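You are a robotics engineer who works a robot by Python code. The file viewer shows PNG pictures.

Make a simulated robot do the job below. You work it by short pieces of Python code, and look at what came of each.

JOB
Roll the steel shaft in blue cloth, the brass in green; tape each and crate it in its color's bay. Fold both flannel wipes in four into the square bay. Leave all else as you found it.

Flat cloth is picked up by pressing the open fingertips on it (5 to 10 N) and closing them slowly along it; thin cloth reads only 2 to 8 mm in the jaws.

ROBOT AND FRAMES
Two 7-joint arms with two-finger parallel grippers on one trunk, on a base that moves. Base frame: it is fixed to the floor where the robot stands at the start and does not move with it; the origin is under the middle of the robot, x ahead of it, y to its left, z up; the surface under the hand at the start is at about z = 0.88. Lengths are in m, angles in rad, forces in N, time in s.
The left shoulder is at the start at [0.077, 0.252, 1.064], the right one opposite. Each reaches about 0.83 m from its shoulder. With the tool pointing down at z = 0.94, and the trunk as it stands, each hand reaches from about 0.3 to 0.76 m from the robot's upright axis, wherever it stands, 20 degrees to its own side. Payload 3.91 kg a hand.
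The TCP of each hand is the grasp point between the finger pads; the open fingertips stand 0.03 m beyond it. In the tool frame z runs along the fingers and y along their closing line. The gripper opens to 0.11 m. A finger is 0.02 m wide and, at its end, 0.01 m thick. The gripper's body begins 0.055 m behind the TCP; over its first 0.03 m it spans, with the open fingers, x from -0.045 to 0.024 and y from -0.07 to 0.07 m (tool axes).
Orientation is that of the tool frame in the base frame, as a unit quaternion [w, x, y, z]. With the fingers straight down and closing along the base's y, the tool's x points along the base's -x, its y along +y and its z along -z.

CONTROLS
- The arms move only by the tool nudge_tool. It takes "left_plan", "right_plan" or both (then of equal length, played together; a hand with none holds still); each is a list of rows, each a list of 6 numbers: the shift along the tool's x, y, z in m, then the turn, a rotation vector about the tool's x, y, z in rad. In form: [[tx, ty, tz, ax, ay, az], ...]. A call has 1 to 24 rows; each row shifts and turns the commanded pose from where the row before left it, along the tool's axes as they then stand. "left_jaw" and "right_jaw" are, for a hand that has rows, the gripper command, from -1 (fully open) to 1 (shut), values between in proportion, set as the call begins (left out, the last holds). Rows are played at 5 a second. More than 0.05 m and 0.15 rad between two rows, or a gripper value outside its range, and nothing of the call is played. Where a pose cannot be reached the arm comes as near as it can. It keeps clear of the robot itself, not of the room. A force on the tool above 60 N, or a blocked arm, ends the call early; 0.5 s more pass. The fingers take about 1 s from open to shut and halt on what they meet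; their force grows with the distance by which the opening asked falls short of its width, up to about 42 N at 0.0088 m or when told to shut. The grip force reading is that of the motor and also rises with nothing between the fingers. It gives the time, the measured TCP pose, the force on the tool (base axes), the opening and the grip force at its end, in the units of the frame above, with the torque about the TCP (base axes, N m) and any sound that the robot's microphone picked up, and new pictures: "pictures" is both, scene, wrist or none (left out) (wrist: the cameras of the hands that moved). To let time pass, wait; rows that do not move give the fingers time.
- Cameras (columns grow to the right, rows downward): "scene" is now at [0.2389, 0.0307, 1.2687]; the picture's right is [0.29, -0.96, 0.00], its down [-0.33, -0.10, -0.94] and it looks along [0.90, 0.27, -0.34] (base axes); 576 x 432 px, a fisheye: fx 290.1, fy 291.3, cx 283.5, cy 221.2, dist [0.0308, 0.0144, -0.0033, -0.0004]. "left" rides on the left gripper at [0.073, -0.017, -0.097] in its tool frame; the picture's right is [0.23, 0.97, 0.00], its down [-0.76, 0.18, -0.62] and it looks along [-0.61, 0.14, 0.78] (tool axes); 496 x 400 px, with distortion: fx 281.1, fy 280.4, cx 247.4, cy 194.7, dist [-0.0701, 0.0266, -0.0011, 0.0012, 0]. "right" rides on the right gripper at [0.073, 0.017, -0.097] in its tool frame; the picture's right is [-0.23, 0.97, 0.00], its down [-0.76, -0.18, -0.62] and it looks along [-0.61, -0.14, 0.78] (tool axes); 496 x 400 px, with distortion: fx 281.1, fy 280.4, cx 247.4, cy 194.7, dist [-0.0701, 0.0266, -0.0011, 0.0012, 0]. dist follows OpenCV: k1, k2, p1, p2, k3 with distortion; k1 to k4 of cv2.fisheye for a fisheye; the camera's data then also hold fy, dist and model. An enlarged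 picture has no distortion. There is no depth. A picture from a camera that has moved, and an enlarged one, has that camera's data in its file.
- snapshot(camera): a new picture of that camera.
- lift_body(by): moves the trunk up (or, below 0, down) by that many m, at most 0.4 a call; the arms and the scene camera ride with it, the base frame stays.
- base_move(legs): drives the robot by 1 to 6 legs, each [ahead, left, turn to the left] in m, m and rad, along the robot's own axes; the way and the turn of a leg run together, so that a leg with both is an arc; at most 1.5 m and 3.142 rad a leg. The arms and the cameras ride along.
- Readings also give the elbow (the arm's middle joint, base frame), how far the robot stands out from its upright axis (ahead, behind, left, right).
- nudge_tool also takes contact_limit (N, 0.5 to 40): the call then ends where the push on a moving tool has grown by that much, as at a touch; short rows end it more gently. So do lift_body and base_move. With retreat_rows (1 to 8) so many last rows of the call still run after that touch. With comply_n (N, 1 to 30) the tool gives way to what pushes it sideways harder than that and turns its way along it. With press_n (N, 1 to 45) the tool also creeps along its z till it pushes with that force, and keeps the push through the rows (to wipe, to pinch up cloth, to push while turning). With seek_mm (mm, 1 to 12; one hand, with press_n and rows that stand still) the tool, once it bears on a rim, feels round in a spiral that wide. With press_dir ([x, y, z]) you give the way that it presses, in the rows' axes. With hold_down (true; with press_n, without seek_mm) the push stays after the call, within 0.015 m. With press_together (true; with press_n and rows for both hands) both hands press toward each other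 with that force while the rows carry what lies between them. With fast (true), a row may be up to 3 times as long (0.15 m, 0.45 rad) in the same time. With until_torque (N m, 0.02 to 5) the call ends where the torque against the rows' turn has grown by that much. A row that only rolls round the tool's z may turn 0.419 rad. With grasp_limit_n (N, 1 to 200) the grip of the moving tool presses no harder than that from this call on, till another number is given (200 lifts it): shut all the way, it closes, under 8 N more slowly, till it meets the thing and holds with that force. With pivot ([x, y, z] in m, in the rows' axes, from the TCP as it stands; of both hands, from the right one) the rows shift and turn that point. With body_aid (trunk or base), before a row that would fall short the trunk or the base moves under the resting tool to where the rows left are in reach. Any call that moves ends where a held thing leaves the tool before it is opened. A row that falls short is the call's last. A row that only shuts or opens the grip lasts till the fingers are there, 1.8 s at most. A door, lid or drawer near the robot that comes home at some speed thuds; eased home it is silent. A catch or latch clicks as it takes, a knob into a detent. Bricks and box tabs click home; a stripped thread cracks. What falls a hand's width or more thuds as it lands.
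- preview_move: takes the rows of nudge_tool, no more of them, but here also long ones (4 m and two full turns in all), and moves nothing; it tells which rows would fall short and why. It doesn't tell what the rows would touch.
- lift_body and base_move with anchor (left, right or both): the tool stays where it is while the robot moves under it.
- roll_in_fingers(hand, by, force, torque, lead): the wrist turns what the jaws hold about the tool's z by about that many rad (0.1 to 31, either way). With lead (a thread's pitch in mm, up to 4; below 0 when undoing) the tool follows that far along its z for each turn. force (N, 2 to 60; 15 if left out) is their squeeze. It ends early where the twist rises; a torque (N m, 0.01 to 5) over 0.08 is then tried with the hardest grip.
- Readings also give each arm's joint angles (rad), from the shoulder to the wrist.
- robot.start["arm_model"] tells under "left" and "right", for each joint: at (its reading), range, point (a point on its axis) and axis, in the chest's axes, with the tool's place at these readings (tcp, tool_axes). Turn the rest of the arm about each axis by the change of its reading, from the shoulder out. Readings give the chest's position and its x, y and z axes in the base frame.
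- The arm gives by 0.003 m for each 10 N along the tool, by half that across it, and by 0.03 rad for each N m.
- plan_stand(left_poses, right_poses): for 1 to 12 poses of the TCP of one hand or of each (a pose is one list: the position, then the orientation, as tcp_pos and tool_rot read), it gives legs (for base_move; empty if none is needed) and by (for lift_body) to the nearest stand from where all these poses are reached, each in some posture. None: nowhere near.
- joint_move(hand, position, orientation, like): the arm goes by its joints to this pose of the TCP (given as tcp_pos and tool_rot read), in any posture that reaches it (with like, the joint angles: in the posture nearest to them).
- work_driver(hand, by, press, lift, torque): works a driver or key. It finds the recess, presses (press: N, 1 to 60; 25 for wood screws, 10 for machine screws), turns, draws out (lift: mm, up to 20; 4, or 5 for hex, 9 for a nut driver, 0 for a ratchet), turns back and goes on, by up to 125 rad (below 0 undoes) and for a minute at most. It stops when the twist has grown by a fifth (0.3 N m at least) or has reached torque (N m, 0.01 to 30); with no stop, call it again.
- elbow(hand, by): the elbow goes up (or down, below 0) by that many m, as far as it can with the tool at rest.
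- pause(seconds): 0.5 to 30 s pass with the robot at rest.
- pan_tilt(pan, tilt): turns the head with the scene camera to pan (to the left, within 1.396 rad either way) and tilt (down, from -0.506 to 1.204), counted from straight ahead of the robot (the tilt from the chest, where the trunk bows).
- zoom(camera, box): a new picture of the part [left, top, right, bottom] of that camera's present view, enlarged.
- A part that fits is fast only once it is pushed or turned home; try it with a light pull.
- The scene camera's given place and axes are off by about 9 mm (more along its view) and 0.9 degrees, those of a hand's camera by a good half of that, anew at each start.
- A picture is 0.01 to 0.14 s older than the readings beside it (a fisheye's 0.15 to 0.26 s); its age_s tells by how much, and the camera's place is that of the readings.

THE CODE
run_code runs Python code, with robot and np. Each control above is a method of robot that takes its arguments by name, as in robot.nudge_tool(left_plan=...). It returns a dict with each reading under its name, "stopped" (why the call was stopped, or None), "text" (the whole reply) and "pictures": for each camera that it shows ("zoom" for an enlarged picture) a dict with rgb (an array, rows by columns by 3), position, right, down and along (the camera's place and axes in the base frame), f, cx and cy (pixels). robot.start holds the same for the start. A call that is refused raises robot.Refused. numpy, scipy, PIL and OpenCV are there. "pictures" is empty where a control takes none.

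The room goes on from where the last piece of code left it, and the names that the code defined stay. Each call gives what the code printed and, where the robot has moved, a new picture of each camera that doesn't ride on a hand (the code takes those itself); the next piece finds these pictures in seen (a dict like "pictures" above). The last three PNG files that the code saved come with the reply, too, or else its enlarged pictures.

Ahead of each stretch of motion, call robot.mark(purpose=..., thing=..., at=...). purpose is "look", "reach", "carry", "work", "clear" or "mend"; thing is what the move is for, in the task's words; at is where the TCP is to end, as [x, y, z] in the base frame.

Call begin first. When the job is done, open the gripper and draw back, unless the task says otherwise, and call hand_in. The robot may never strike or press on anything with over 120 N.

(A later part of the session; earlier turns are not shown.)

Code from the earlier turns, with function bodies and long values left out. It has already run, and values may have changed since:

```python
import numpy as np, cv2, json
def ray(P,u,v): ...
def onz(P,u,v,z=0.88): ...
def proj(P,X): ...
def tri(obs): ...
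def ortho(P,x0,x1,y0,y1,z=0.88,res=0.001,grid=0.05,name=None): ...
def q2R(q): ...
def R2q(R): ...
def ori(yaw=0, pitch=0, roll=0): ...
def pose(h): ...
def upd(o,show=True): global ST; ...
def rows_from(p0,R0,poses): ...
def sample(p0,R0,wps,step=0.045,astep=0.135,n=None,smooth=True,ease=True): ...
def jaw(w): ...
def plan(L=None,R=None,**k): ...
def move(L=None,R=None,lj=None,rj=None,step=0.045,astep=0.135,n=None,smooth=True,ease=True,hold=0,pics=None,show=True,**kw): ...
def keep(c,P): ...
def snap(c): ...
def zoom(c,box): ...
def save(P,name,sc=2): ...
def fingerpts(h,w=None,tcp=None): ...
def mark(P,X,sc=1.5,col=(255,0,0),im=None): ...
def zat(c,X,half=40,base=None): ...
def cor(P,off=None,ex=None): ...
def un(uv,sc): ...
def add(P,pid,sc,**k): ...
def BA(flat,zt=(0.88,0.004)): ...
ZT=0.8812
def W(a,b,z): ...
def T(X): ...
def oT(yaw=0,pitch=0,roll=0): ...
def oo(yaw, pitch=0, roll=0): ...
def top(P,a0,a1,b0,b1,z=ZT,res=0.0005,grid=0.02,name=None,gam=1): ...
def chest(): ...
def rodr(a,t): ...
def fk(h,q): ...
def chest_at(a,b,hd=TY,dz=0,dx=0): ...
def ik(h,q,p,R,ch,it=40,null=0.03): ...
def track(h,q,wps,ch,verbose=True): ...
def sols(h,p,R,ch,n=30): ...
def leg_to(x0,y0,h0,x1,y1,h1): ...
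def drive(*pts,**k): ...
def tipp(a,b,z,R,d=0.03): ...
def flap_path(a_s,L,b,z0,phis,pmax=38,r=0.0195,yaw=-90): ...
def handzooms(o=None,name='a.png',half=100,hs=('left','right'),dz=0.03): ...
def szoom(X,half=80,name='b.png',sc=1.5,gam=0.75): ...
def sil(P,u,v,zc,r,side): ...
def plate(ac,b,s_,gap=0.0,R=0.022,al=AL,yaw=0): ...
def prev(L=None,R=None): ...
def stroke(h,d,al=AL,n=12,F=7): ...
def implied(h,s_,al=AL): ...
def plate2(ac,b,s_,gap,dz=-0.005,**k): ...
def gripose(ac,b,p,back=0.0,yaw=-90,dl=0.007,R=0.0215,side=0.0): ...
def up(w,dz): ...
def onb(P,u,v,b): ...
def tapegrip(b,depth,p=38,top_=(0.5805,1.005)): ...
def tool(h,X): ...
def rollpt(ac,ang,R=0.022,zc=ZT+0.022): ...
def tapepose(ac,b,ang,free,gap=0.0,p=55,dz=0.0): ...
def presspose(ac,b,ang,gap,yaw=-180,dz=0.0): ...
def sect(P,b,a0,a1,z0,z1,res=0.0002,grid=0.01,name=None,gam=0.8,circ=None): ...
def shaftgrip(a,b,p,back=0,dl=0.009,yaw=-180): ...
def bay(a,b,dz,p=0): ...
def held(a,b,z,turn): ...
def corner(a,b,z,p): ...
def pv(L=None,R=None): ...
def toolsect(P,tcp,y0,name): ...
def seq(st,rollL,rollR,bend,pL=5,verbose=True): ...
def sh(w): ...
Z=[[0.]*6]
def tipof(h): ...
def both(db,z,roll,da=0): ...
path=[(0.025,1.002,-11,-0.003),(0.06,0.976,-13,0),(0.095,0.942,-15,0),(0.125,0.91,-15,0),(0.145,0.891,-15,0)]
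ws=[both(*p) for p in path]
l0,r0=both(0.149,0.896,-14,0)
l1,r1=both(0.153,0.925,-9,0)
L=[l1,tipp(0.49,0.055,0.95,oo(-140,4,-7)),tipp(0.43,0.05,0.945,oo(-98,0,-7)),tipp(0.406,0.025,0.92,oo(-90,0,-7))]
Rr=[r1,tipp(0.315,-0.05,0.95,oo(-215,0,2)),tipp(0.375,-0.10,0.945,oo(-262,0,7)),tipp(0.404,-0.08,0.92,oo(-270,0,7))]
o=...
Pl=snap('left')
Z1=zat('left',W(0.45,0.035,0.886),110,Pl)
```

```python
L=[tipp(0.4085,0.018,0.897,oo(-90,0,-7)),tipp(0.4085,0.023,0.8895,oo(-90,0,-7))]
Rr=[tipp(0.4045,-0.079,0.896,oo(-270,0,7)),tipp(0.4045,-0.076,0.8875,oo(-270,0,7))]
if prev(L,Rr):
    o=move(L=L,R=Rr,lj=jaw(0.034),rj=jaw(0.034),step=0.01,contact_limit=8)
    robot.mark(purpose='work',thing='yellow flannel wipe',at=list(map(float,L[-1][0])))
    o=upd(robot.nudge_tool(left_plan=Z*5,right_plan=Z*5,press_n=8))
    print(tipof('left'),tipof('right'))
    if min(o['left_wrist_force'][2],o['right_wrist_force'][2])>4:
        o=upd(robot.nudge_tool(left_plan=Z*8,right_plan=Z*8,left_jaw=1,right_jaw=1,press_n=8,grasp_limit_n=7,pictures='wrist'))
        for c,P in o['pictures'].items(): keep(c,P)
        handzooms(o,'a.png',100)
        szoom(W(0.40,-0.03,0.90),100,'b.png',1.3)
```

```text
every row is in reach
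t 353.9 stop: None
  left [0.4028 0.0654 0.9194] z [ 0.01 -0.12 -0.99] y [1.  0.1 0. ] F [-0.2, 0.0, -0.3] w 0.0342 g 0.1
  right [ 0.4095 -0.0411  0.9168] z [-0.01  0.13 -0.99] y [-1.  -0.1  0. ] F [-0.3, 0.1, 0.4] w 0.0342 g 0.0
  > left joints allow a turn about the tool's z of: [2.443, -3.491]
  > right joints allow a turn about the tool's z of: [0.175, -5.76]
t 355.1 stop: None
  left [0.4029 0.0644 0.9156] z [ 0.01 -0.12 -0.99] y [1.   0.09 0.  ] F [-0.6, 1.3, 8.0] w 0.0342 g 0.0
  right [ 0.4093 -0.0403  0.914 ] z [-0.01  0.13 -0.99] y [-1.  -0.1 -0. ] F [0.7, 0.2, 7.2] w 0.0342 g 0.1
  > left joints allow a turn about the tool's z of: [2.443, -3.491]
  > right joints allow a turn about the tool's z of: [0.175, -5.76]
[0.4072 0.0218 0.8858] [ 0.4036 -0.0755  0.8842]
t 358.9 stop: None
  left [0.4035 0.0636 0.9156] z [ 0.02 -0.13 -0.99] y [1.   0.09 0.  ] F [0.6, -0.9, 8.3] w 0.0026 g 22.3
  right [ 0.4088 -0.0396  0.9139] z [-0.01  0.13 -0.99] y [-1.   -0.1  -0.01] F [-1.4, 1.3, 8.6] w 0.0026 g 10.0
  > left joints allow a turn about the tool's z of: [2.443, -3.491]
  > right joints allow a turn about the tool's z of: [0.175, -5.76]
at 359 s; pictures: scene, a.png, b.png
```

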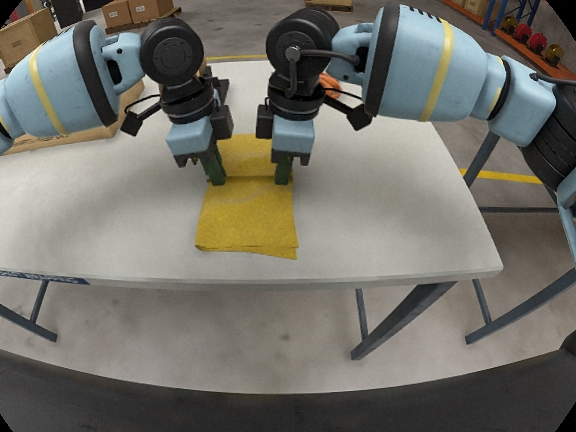

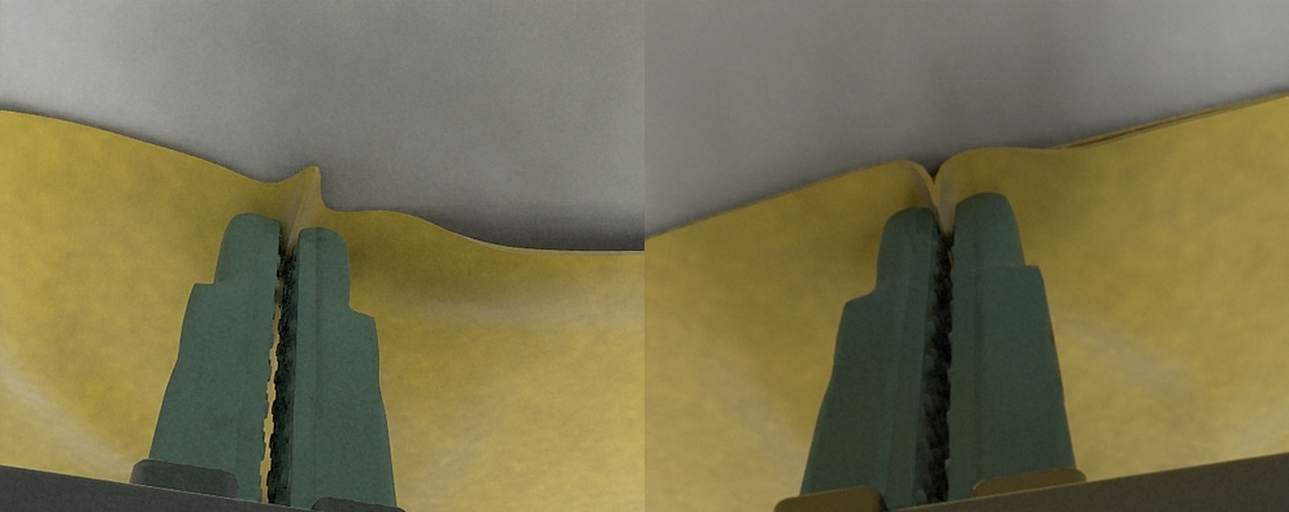

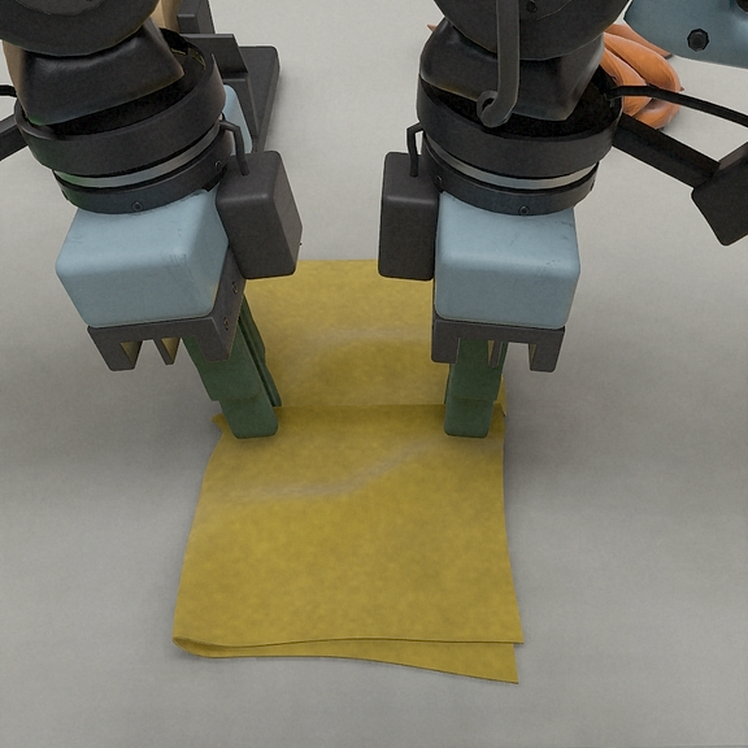

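```python
Pr=snap('right');Pl=snap('left')
Z1=zat('right',W(0.404,-0.10,0.888),42,Pr);Z2=zat('left',W(0.408,0.04,0.888),42,Pl)
H=min(Z1['rgb'].shape[0],Z2['rgb'].shape[0])
save((255*(np.hstack([Z2['rgb'][:H],Z1['rgb'][:H]])/255.)**0.6).astype(np.uint8),'a.png',1.4)
a_=top(Pl,0.22,0.60,-0.14,0.08,z=ZT+0.002,res=0.0005,grid=0.02);b_=top(Pr,0.22,0.60,-0.14,0.08,z=ZT+0.002,res=0.0005,grid=0.02);c_=top(snap('scene'),0.22,0.60,-0.14,0.08,z=ZT+0.002,res=0.0005,grid=0.02)
save(np.hstack([a_,b_,c_]),'b.png',1)
save((255*(Pr['rgb']/255.)**0.7).astype(np.uint8),'r.png',2)
```

```text
at 359 s; pictures: a.png, b.png, r.png
```

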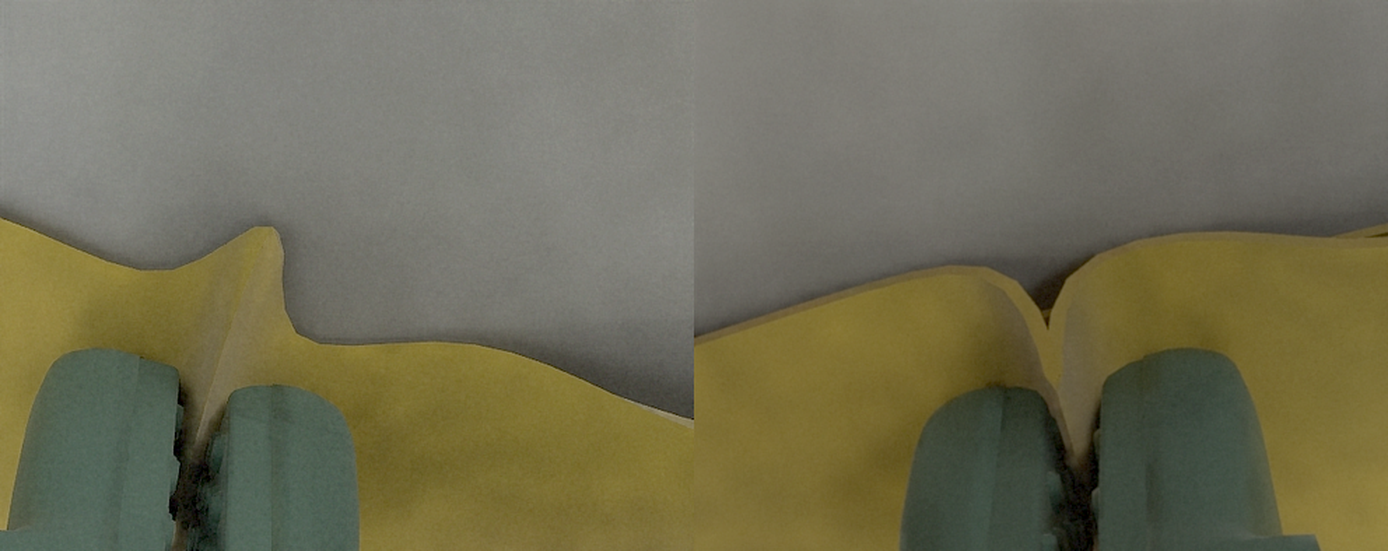

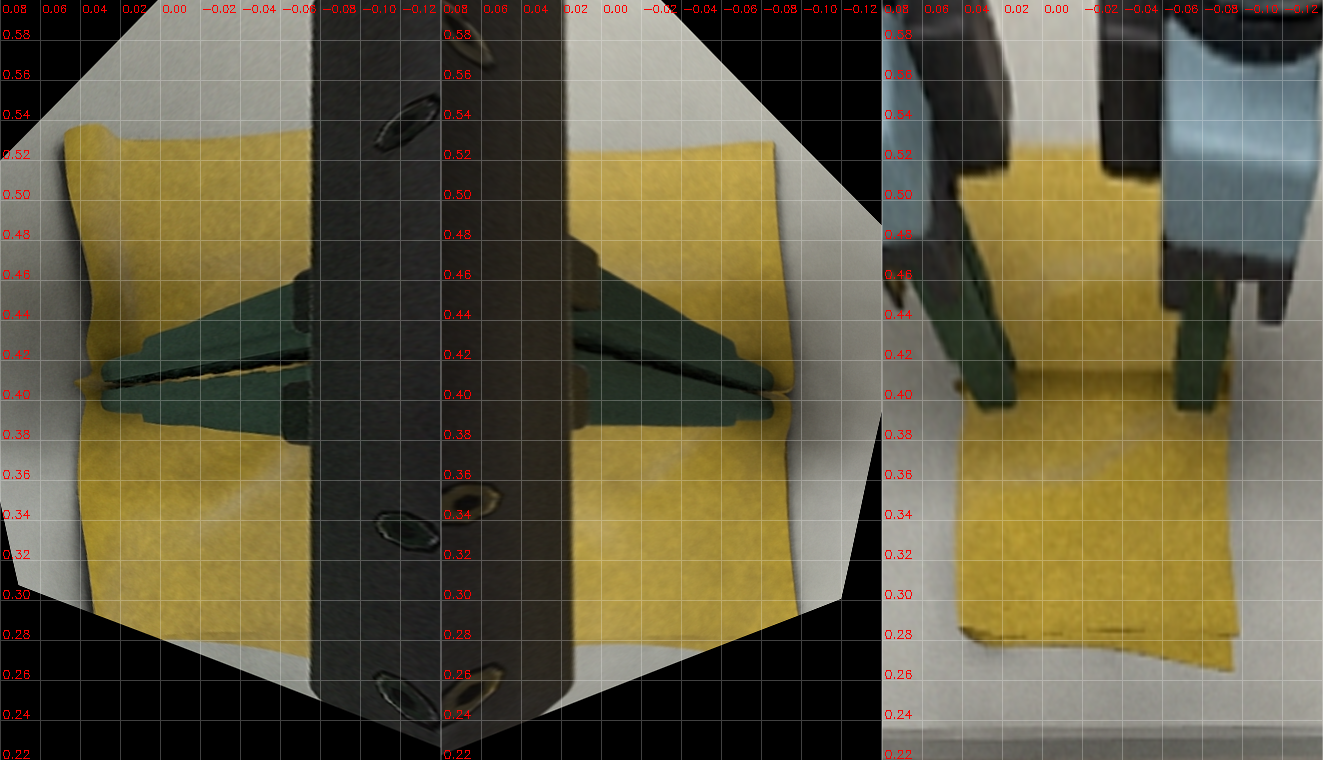

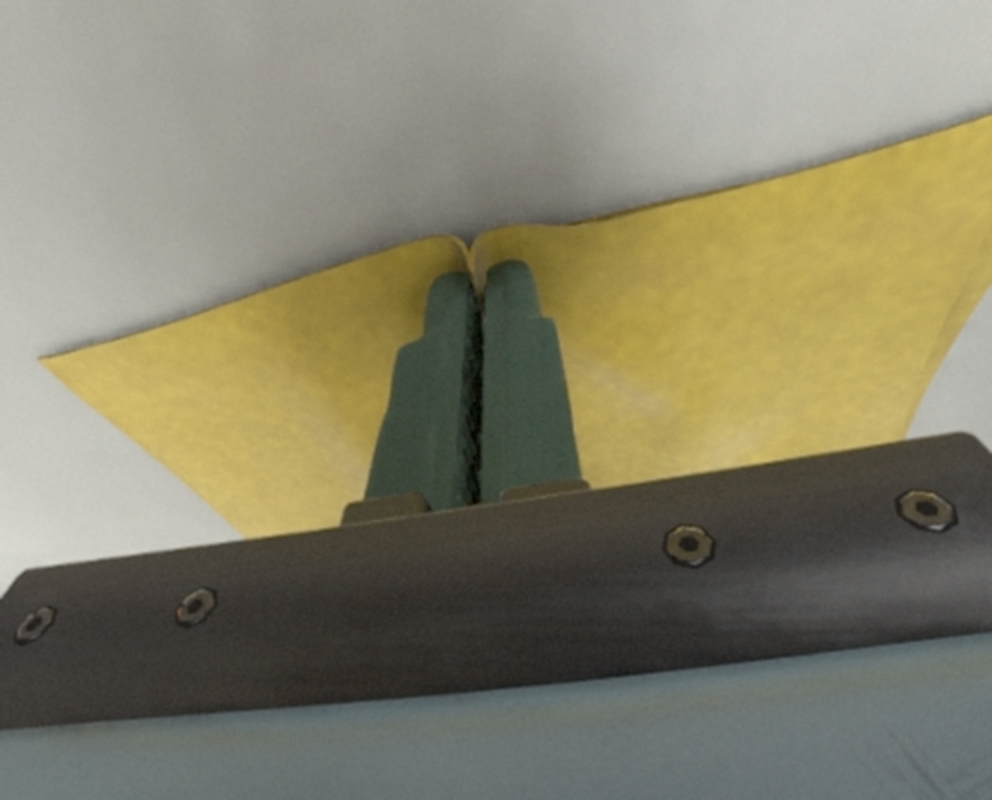

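```python
tl,tr=tipof('left'),tipof('right')
def both2(da,z,pit=0,db=0):
    return tipp(tl[0]+da,tl[1]+db,z+tl[2]-0.885,oo(-90,pit,-7)),tipp(tr[0]+da,tr[1]+db,z+tr[2]-0.885+0.0005,oo(-270,pit,7))
l,r=both2(0,0.925)
o=move(L=[l],R=[r],lj=1,rj=1,step=0.01,grasp_limit_n=25,pics='wrist')
Pl,Pr=o['pictures']['left'],o['pictures']['right']
save((255*(np.hstack([Pl['rgb'],Pr['rgb']])/255.)**0.7).astype(np.uint8),'a.png',1.5)
szoom(W(0.40,-0.03,0.90),100,'b.png',1.3)
```

```text
t 360.6 stop: None
  left [0.4034 0.0641 0.951 ] z [ 0.01 -0.12 -0.99] y [ 1.   0.1 -0. ] F [0.1, -1.4, -0.2] w 0.0021 g 25.7
  right [ 0.4094 -0.0393  0.9498] z [-0.01  0.12 -0.99] y [-1.  -0.1  0. ] F [-0.3, 1.7, 0.1] w 0.0024 g 24.3
  > left joints allow a turn about the tool's z of: [2.618, -3.491]
  > right joints allow a turn about the tool's z of: [0.175, -5.76]
at 361 s; pictures: scene, a.png, b.png
```

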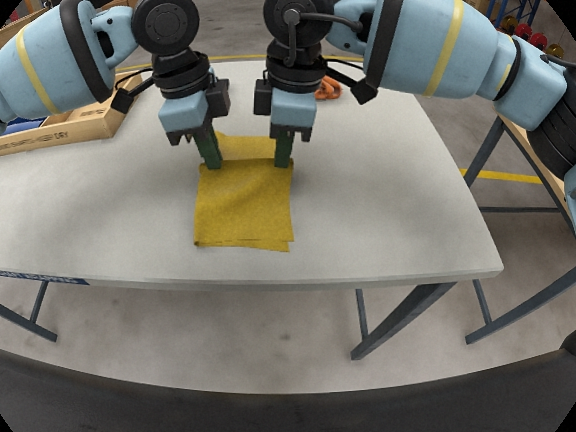

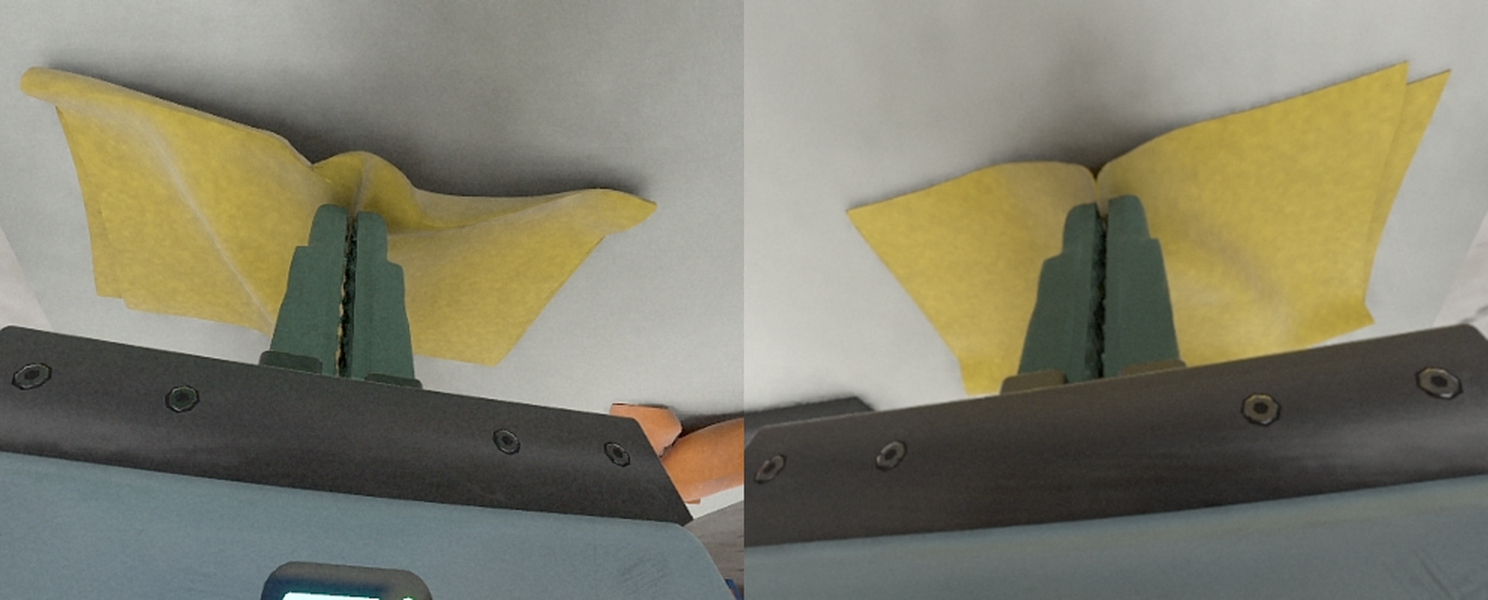

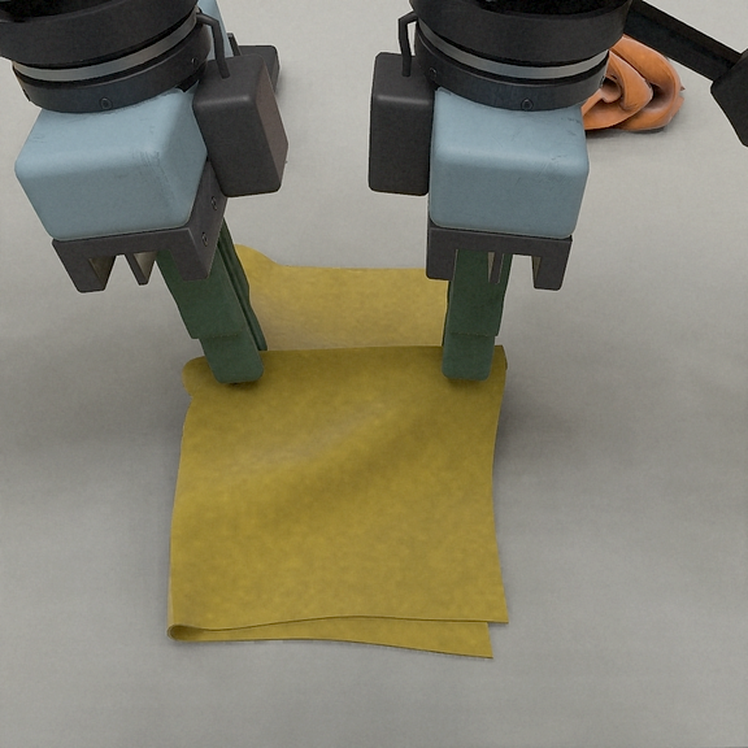

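```python
ws=[both2(0,0.98,0,0.0),both2(0.0,1.04,2,0.0)]
robot.mark(purpose='work',thing='yellow flannel wipe',at=list(map(float,ws[-1][0][0])))
o=move(L=[w[0] for w in ws],R=[w[1] for w in ws],step=0.018,pics='wrist')
Pl,Pr=o['pictures']['left'],o['pictures']['right']
save((255*(np.hstack([Pl['rgb'],Pr['rgb']])/255.)**0.7).astype(np.uint8),'a.png',1.5)
szoom(W(0.40,-0.03,0.97),100,'b.png',1.3)
```

```text
t 362.6 stop: None
  left [0.403  0.0634 1.0716] z [ 0.04 -0.12 -0.99] y [0.99 0.1  0.03] F [-0.2, 0.0, -0.1] w 0.0021 g 25.6
  right [ 0.408  -0.0392  1.0696] z [ 0.02  0.12 -0.99] y [-1.   -0.09 -0.03] F [-0.3, 0.3, 0.0] w 0.0024 g 24.9
  > left joints allow a turn about the tool's z of: [2.618, -3.665]
  > right joints allow a turn about the tool's z of: [0.175, -5.76]
at 364 s; pictures: scene, a.png, b.png
```

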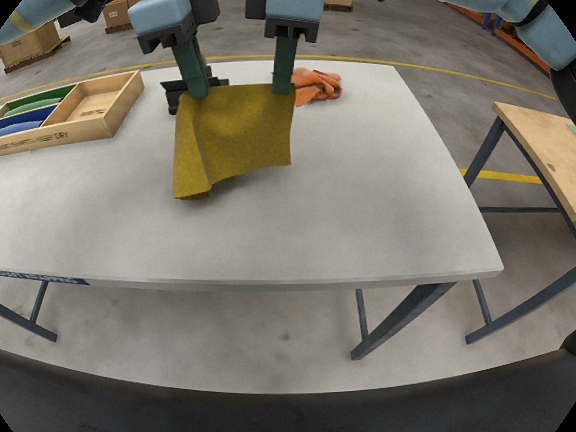

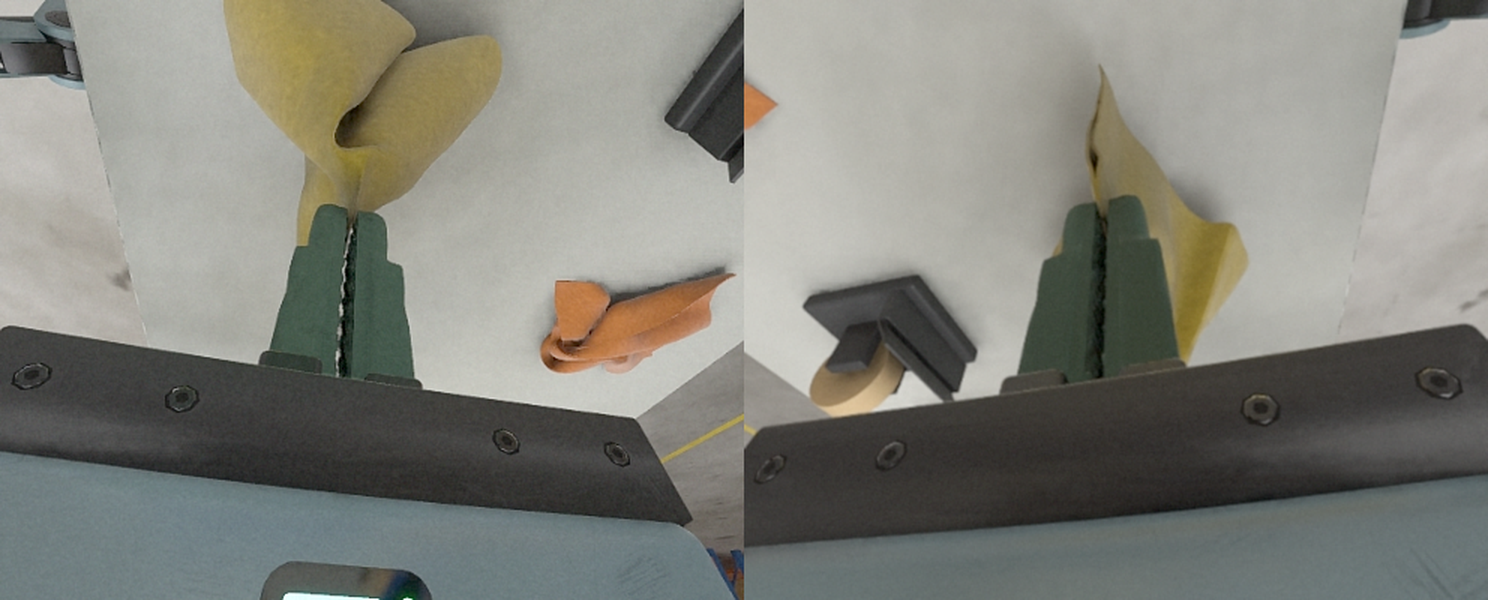

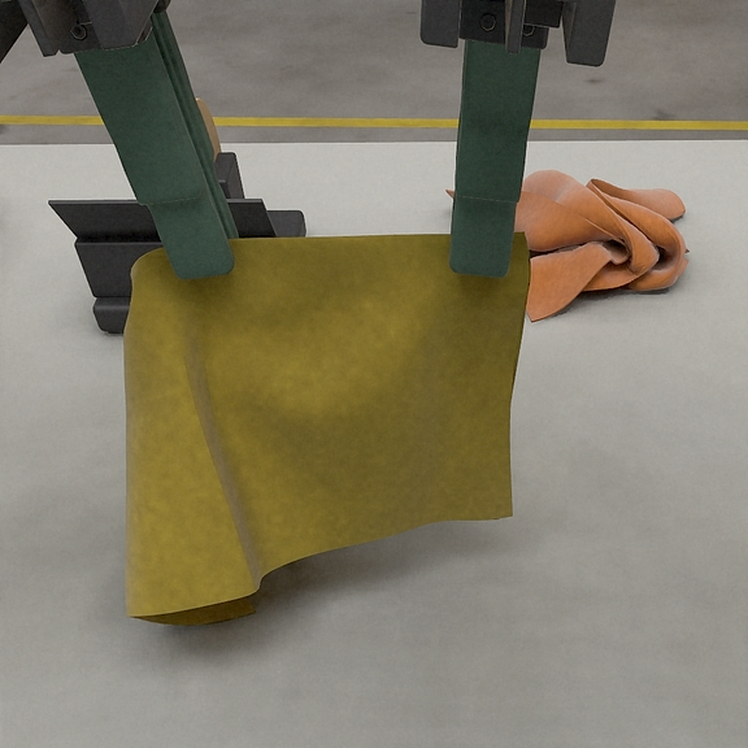

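```python
Pl=snap('left');Pr=snap('right')
Z1=zoom('left',[120,0,360,190]);Z2=zoom('right',[180,20,380,260])
save((255*(Z1['rgb']/255.)**0.7).astype(np.uint8),'a.png',1.8);save((255*(Z2['rgb']/255.)**0.7).astype(np.uint8),'b.png',1.8)
szoom(W(0.40,0.0,0.91),55,'c.png',1.4,0.55)
```

```text
at 364 s; pictures: a.png, b.png, c.png
```

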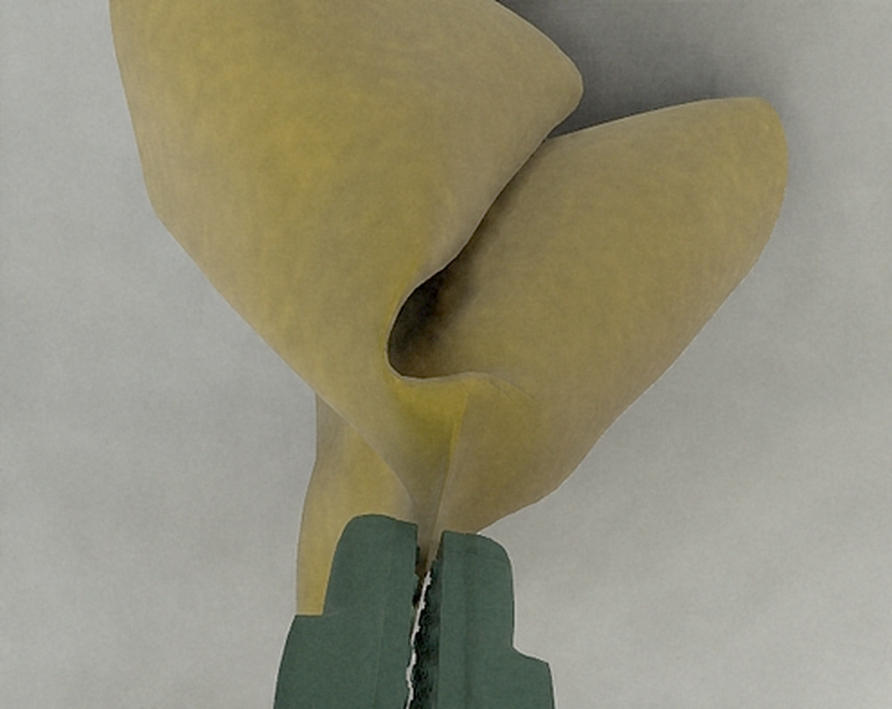

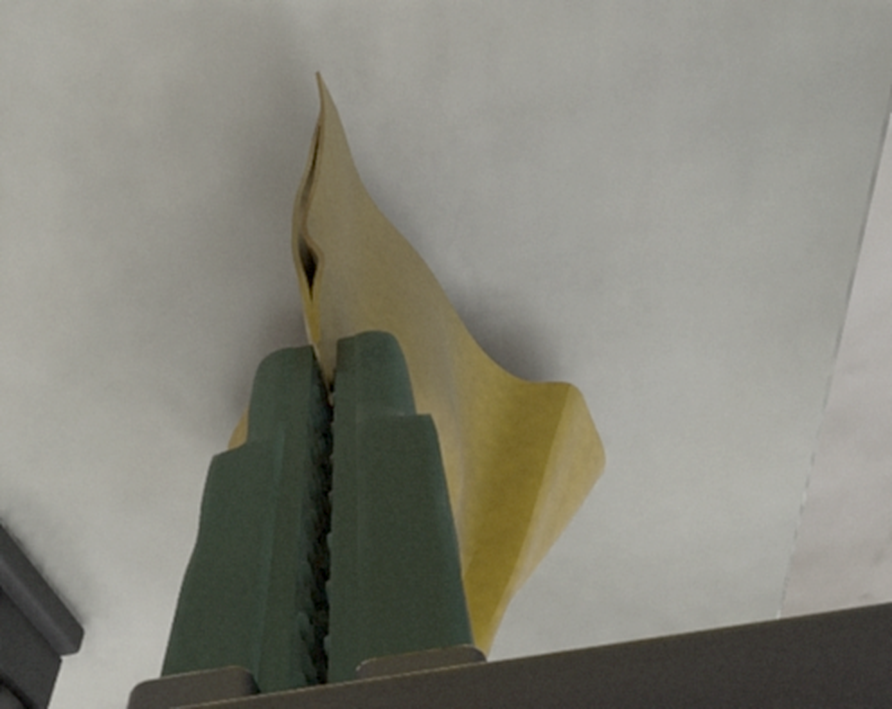

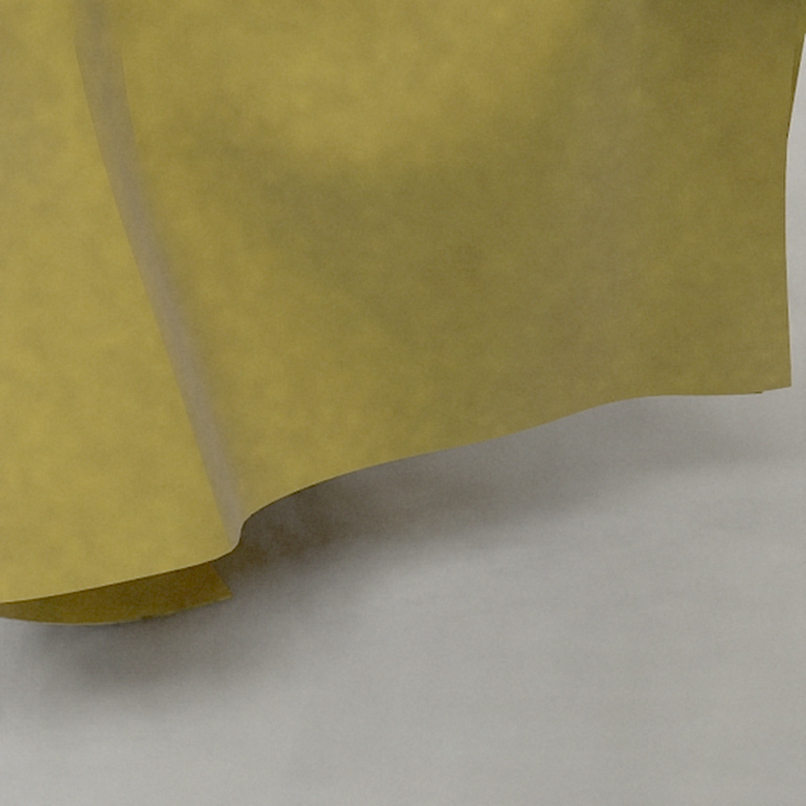

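```python
ws=[both2(-0.006,1.015,0,-0.004),both2(0.025,0.992,0,-0.01),both2(0.062,0.955,2,-0.016),both2(0.10,0.912,5,-0.02),both2(0.125,0.895,6,-0.02)]
if prev([w[0] for w in ws],[w[1] for w in ws]):
    robot.mark(purpose='mend',thing='yellow flannel wipe',at=list(map(float,ws[-1][0][0])))
    o=move(L=[w[0] for w in ws],R=[w[1] for w in ws],step=0.02,pics='wrist')
    Pl,Pr=o['pictures']['left'],o['pictures']['right']
    save((255*(np.hstack([Pl['rgb'],Pr['rgb']])/255.)**0.7).astype(np.uint8),'a.png',1.5)
    Zs=szoom(W(0.45,-0.03,0.89),90,'b.png',1.3)
    top(Zs,0.30,0.58,-0.18,0.14,z=ZT+0.003,res=0.0004,grid=0.02,name='c.png');
```

```text
every row is in reach
t 366.5 stop: None
  left [0.527  0.0544 0.9242] z [ 0.12 -0.11 -0.99] y [0.99 0.09 0.11] F [0.0, -0.4, 0.4] w 0.0021 g 25.5
  right [ 0.5323 -0.0475  0.9239] z [ 0.09  0.13 -0.99] y [-0.99 -0.1  -0.1 ] F [-0.5, 0.5, 0.3] w 0.0024 g 24.3
  > left joints allow a turn about the tool's z of: [2.269, -3.84]
  > right joints allow a turn about the tool's z of: [0.524, -5.411]
at 367 s; pictures: scene, a.png, b.png, c.png
```

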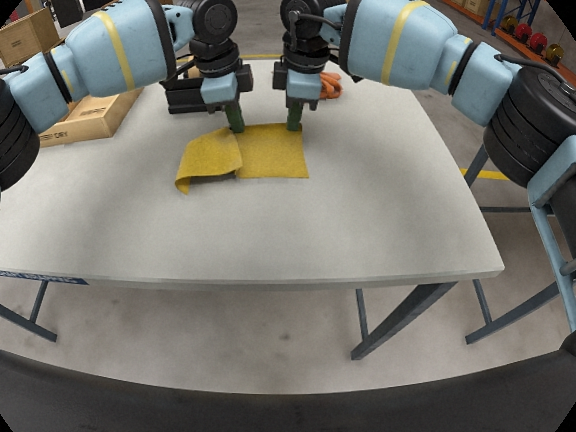

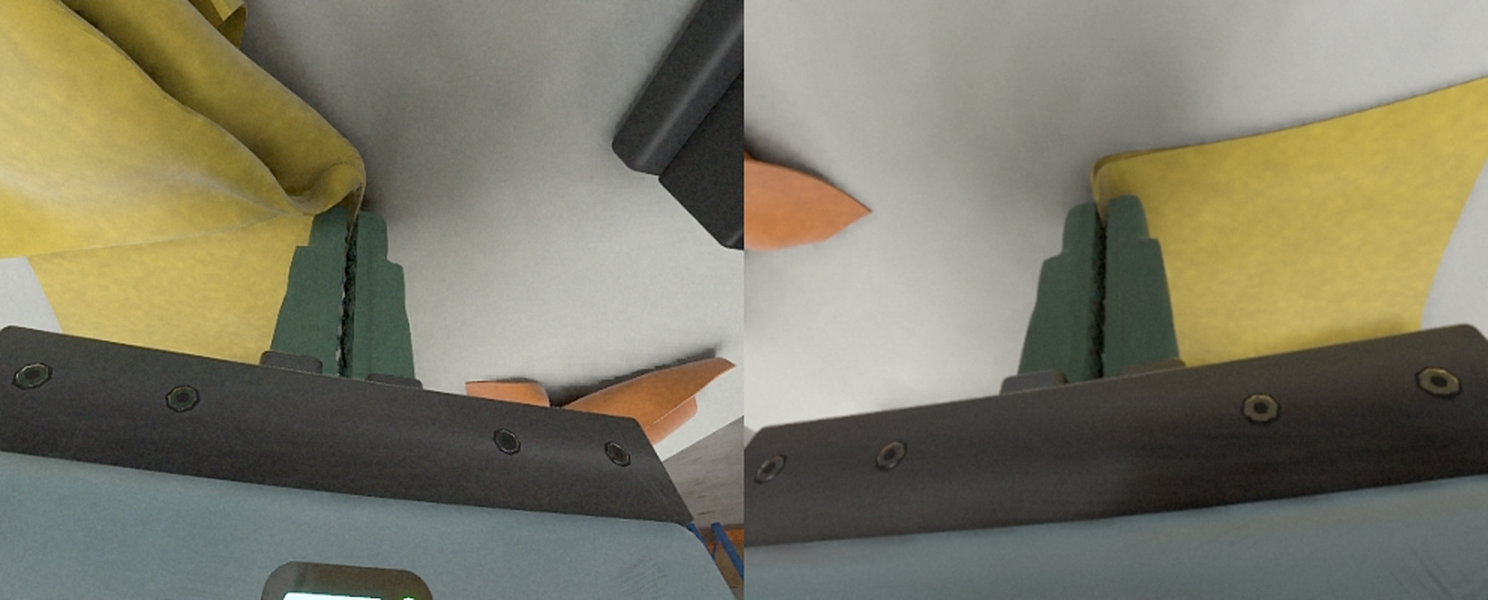

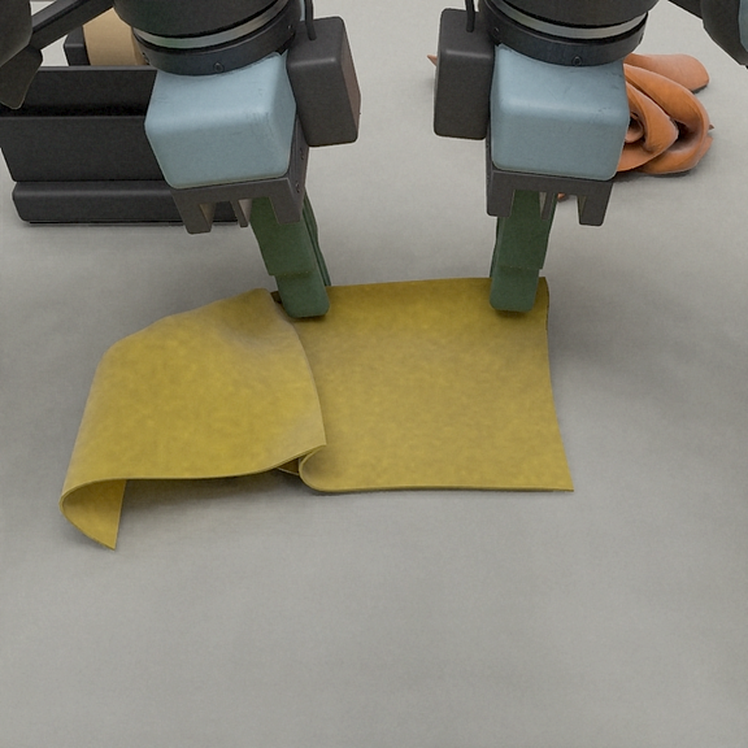

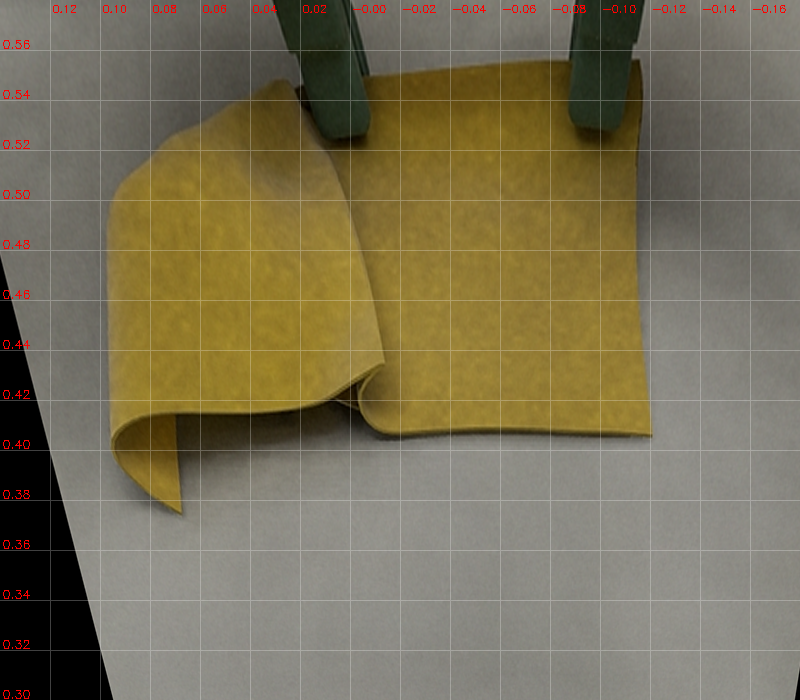

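```python
l0,r0=both2(0.127,0.90,6,-0.02)
L=[tipp(0.535,0.002,0.935,oo(-88,6,-6)),tipp(0.475,-0.045,0.95,oo(-45,4,-3)),tipp(0.425,-0.092,0.93,oo(-5,0,0)),tipp(0.418,-0.1005,0.905,oo(0,0,0))]
Rr=[tipp(0.53,-0.10,0.935,oo(-268,6,7)),tipp(0.475,-0.20,0.96,oo(-232,4,6)),tipp(0.425,-0.265,0.965,oo(-195,0,6)),tipp(0.415,-0.275,0.96,oo(-182,0,6))]
if prev([l0]+L,[r0]+Rr):
    robot.mark(purpose='mend',thing='yellow flannel wipe',at=list(map(float,L[-1][0])))
    o=move(L=[l0],R=[r0],lj=jaw(0.024),rj=jaw(0.022),n=2,hold=1,grasp_limit_n=200,show=False)
    o=move(L=L,R=Rr,pics='wrist')
    Pl,Pr=o['pictures']['left'],o['pictures']['right']
    top(Pl,0.37,0.50,-0.16,-0.02,z=ZT+0.003,res=0.0002,grid=0.01,name='a.png')
    save((255*(np.hstack([Pl['rgb'],Pr['rgb']])/255.)**0.7).astype(np.uint8),'b.png',1.5)
    print(tipof('left'),tipof('right'))
```

```text
every row is in reach
t 370.5 stop: None
  left [ 0.4256 -0.0605  0.9347] z [-0.  0. -1.] y [-0.1   0.99  0.  ] F [0.1, 0.1, 0.5] w 0.0242 g 0.0
  right [ 0.4389 -0.2371  0.9915] z [-0.01  0.1  -0.99] y [ 0.06 -0.99 -0.1 ] F [-0.3, 0.3, -0.1] w 0.0224 g 0.0
  > left joints allow a turn about the tool's z of: [4.189, -1.92]
  > right joints allow a turn about the tool's z of: [2.094, -3.84]
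[ 0.4177 -0.1009  0.9047] [ 0.4142 -0.2751  0.9617]
at 370 s; pictures: scene, a.png, b.png
```

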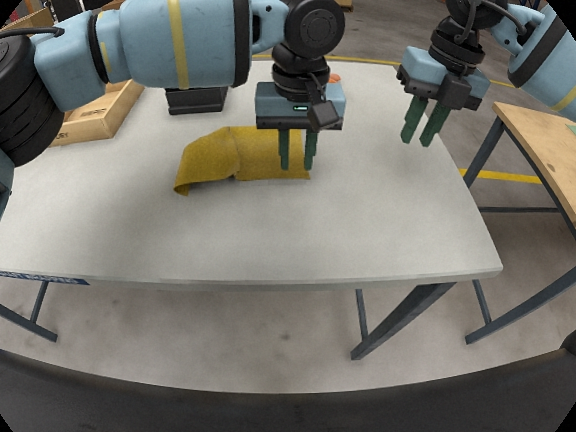

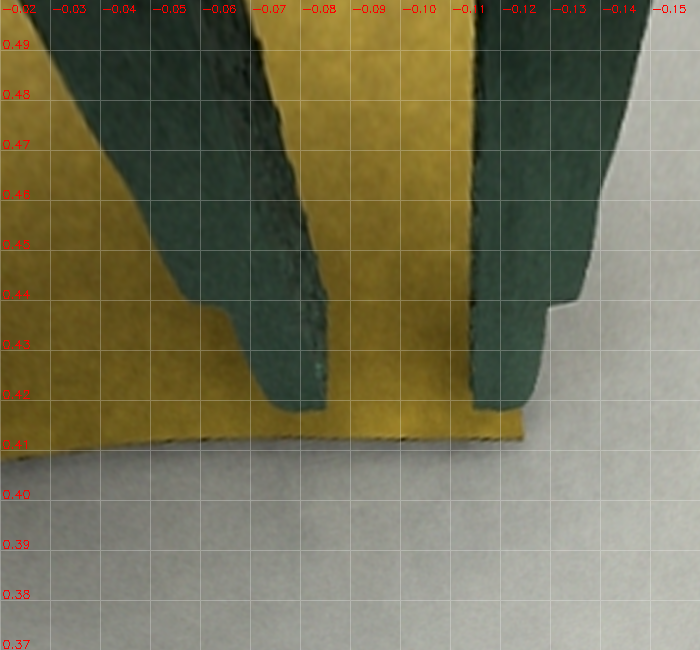

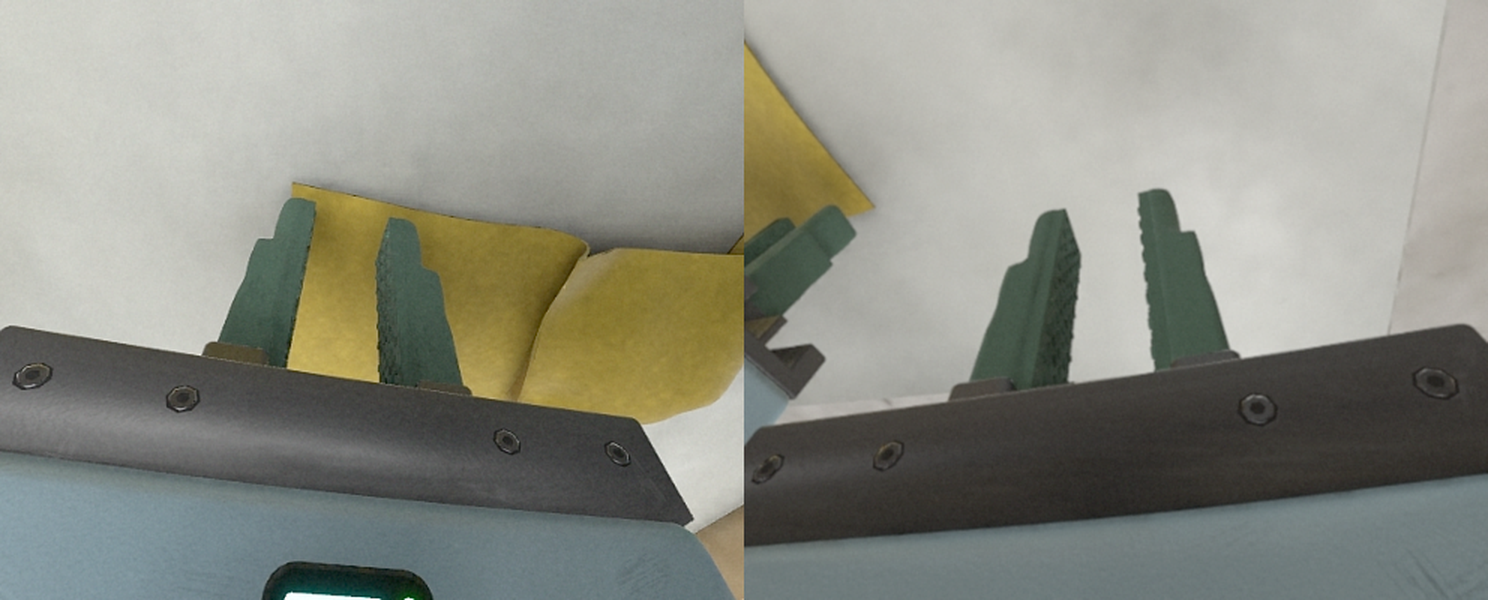

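```python
X,res=tri([(cor(Pl),*un((293,183),1.5)),(cor(Pr),*un((875-744,207),1.5))]);print(T(X),res)
print(T(onz(cor(Pr),*un((875-744,207),1.5),ZT+0.003)),T(onz(cor(Pl),*un((293,183),1.5),ZT+0.003)))
Zs=szoom(W(0.41,-0.10,0.885),40,'b.png',1.3)
top(Zs,0.37,0.50,-0.16,-0.02,z=ZT+0.003,res=0.0002,grid=0.01,name='a.png');
```

```text
[ 0.4119 -0.1251  0.8828] [0.0014, 0.0014]
[ 0.4115 -0.1276  0.8842] [ 0.4125 -0.1241  0.8842]
at 370 s; pictures: b.png, a.png
```

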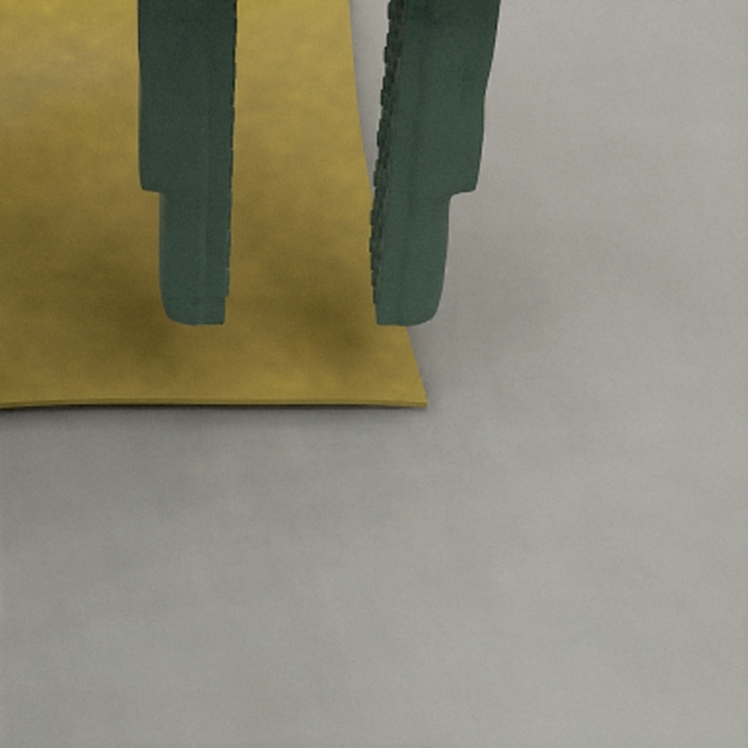

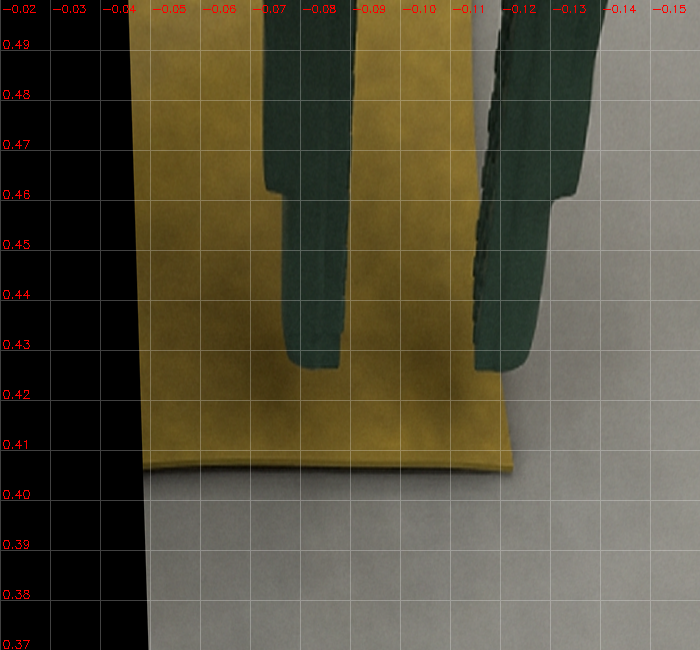

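```python
def pinch(hs,press=7,show=True):
    o=upd(robot.nudge_tool(**{h+'_plan':Z*5 for h in hs},press_n=press),show)
    print([tipof(h) for h in hs])
    if min(-np.dot(o[h+'_wrist_force'],pose(h)[1].apply([0,0,1])) for h in hs)<0.55*press:
        print('NO CONTACT');return None
    o=upd(robot.nudge_tool(**{h+'_plan':Z*8 for h in hs},**{h+'_jaw':1 for h in hs},press_n=press,grasp_limit_n=7,pictures='wrist'))
    for c,P in o['pictures'].items(): keep(c,P)
    return o
robot.mark(purpose='mend',thing='yellow flannel wipe',at=list(map(float,W(0.423,-0.102,0.915))))
o=move(L=[tipp(0.423,-0.102,0.8885,oo(0,0,0))],step=0.012,contact_limit=8,show=False)
o=pinch(['left'])
handzooms(o,'a.png',80,hs=('left',))
szoom(W(0.42,-0.10,0.89),45,'b.png',1.2)
```

```text
t 372.8 stop: None
  left [ 0.4315 -0.0609  0.9151] z [ 0.    0.01 -1.  ] y [-0.09  1.    0.01] F [-0.2, 0.2, 6.9] w 0.0242 g 0.1
  right [ 0.4385 -0.2372  0.9914] z [-0.01  0.1  -0.99] y [ 0.06 -0.99 -0.1 ] F [0.0, 0.4, -0.2] w 0.0224 g 0.1
  > left joints allow a turn about the tool's z of: [4.189, -1.92]
[array([ 0.4238, -0.1018,  0.8851])]
t 375.8 stop: None
  left [ 0.4314 -0.0611  0.9156] z [ 0.  0. -1.] y [-0.09  1.   -0.  ] F [0.6, -0.9, 6.8] w 0.0094 g 9.5
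  right [ 0.4386 -0.2373  0.9915] z [-0.01  0.1  -0.99] y [ 0.06 -0.99 -0.1 ] F [-0.3, 0.4, -0.2] w 0.0224 g 0.1
  > left joints allow a turn about the tool's z of: [4.189, -1.92]
at 376 s; pictures: scene, a.png, b.png
```

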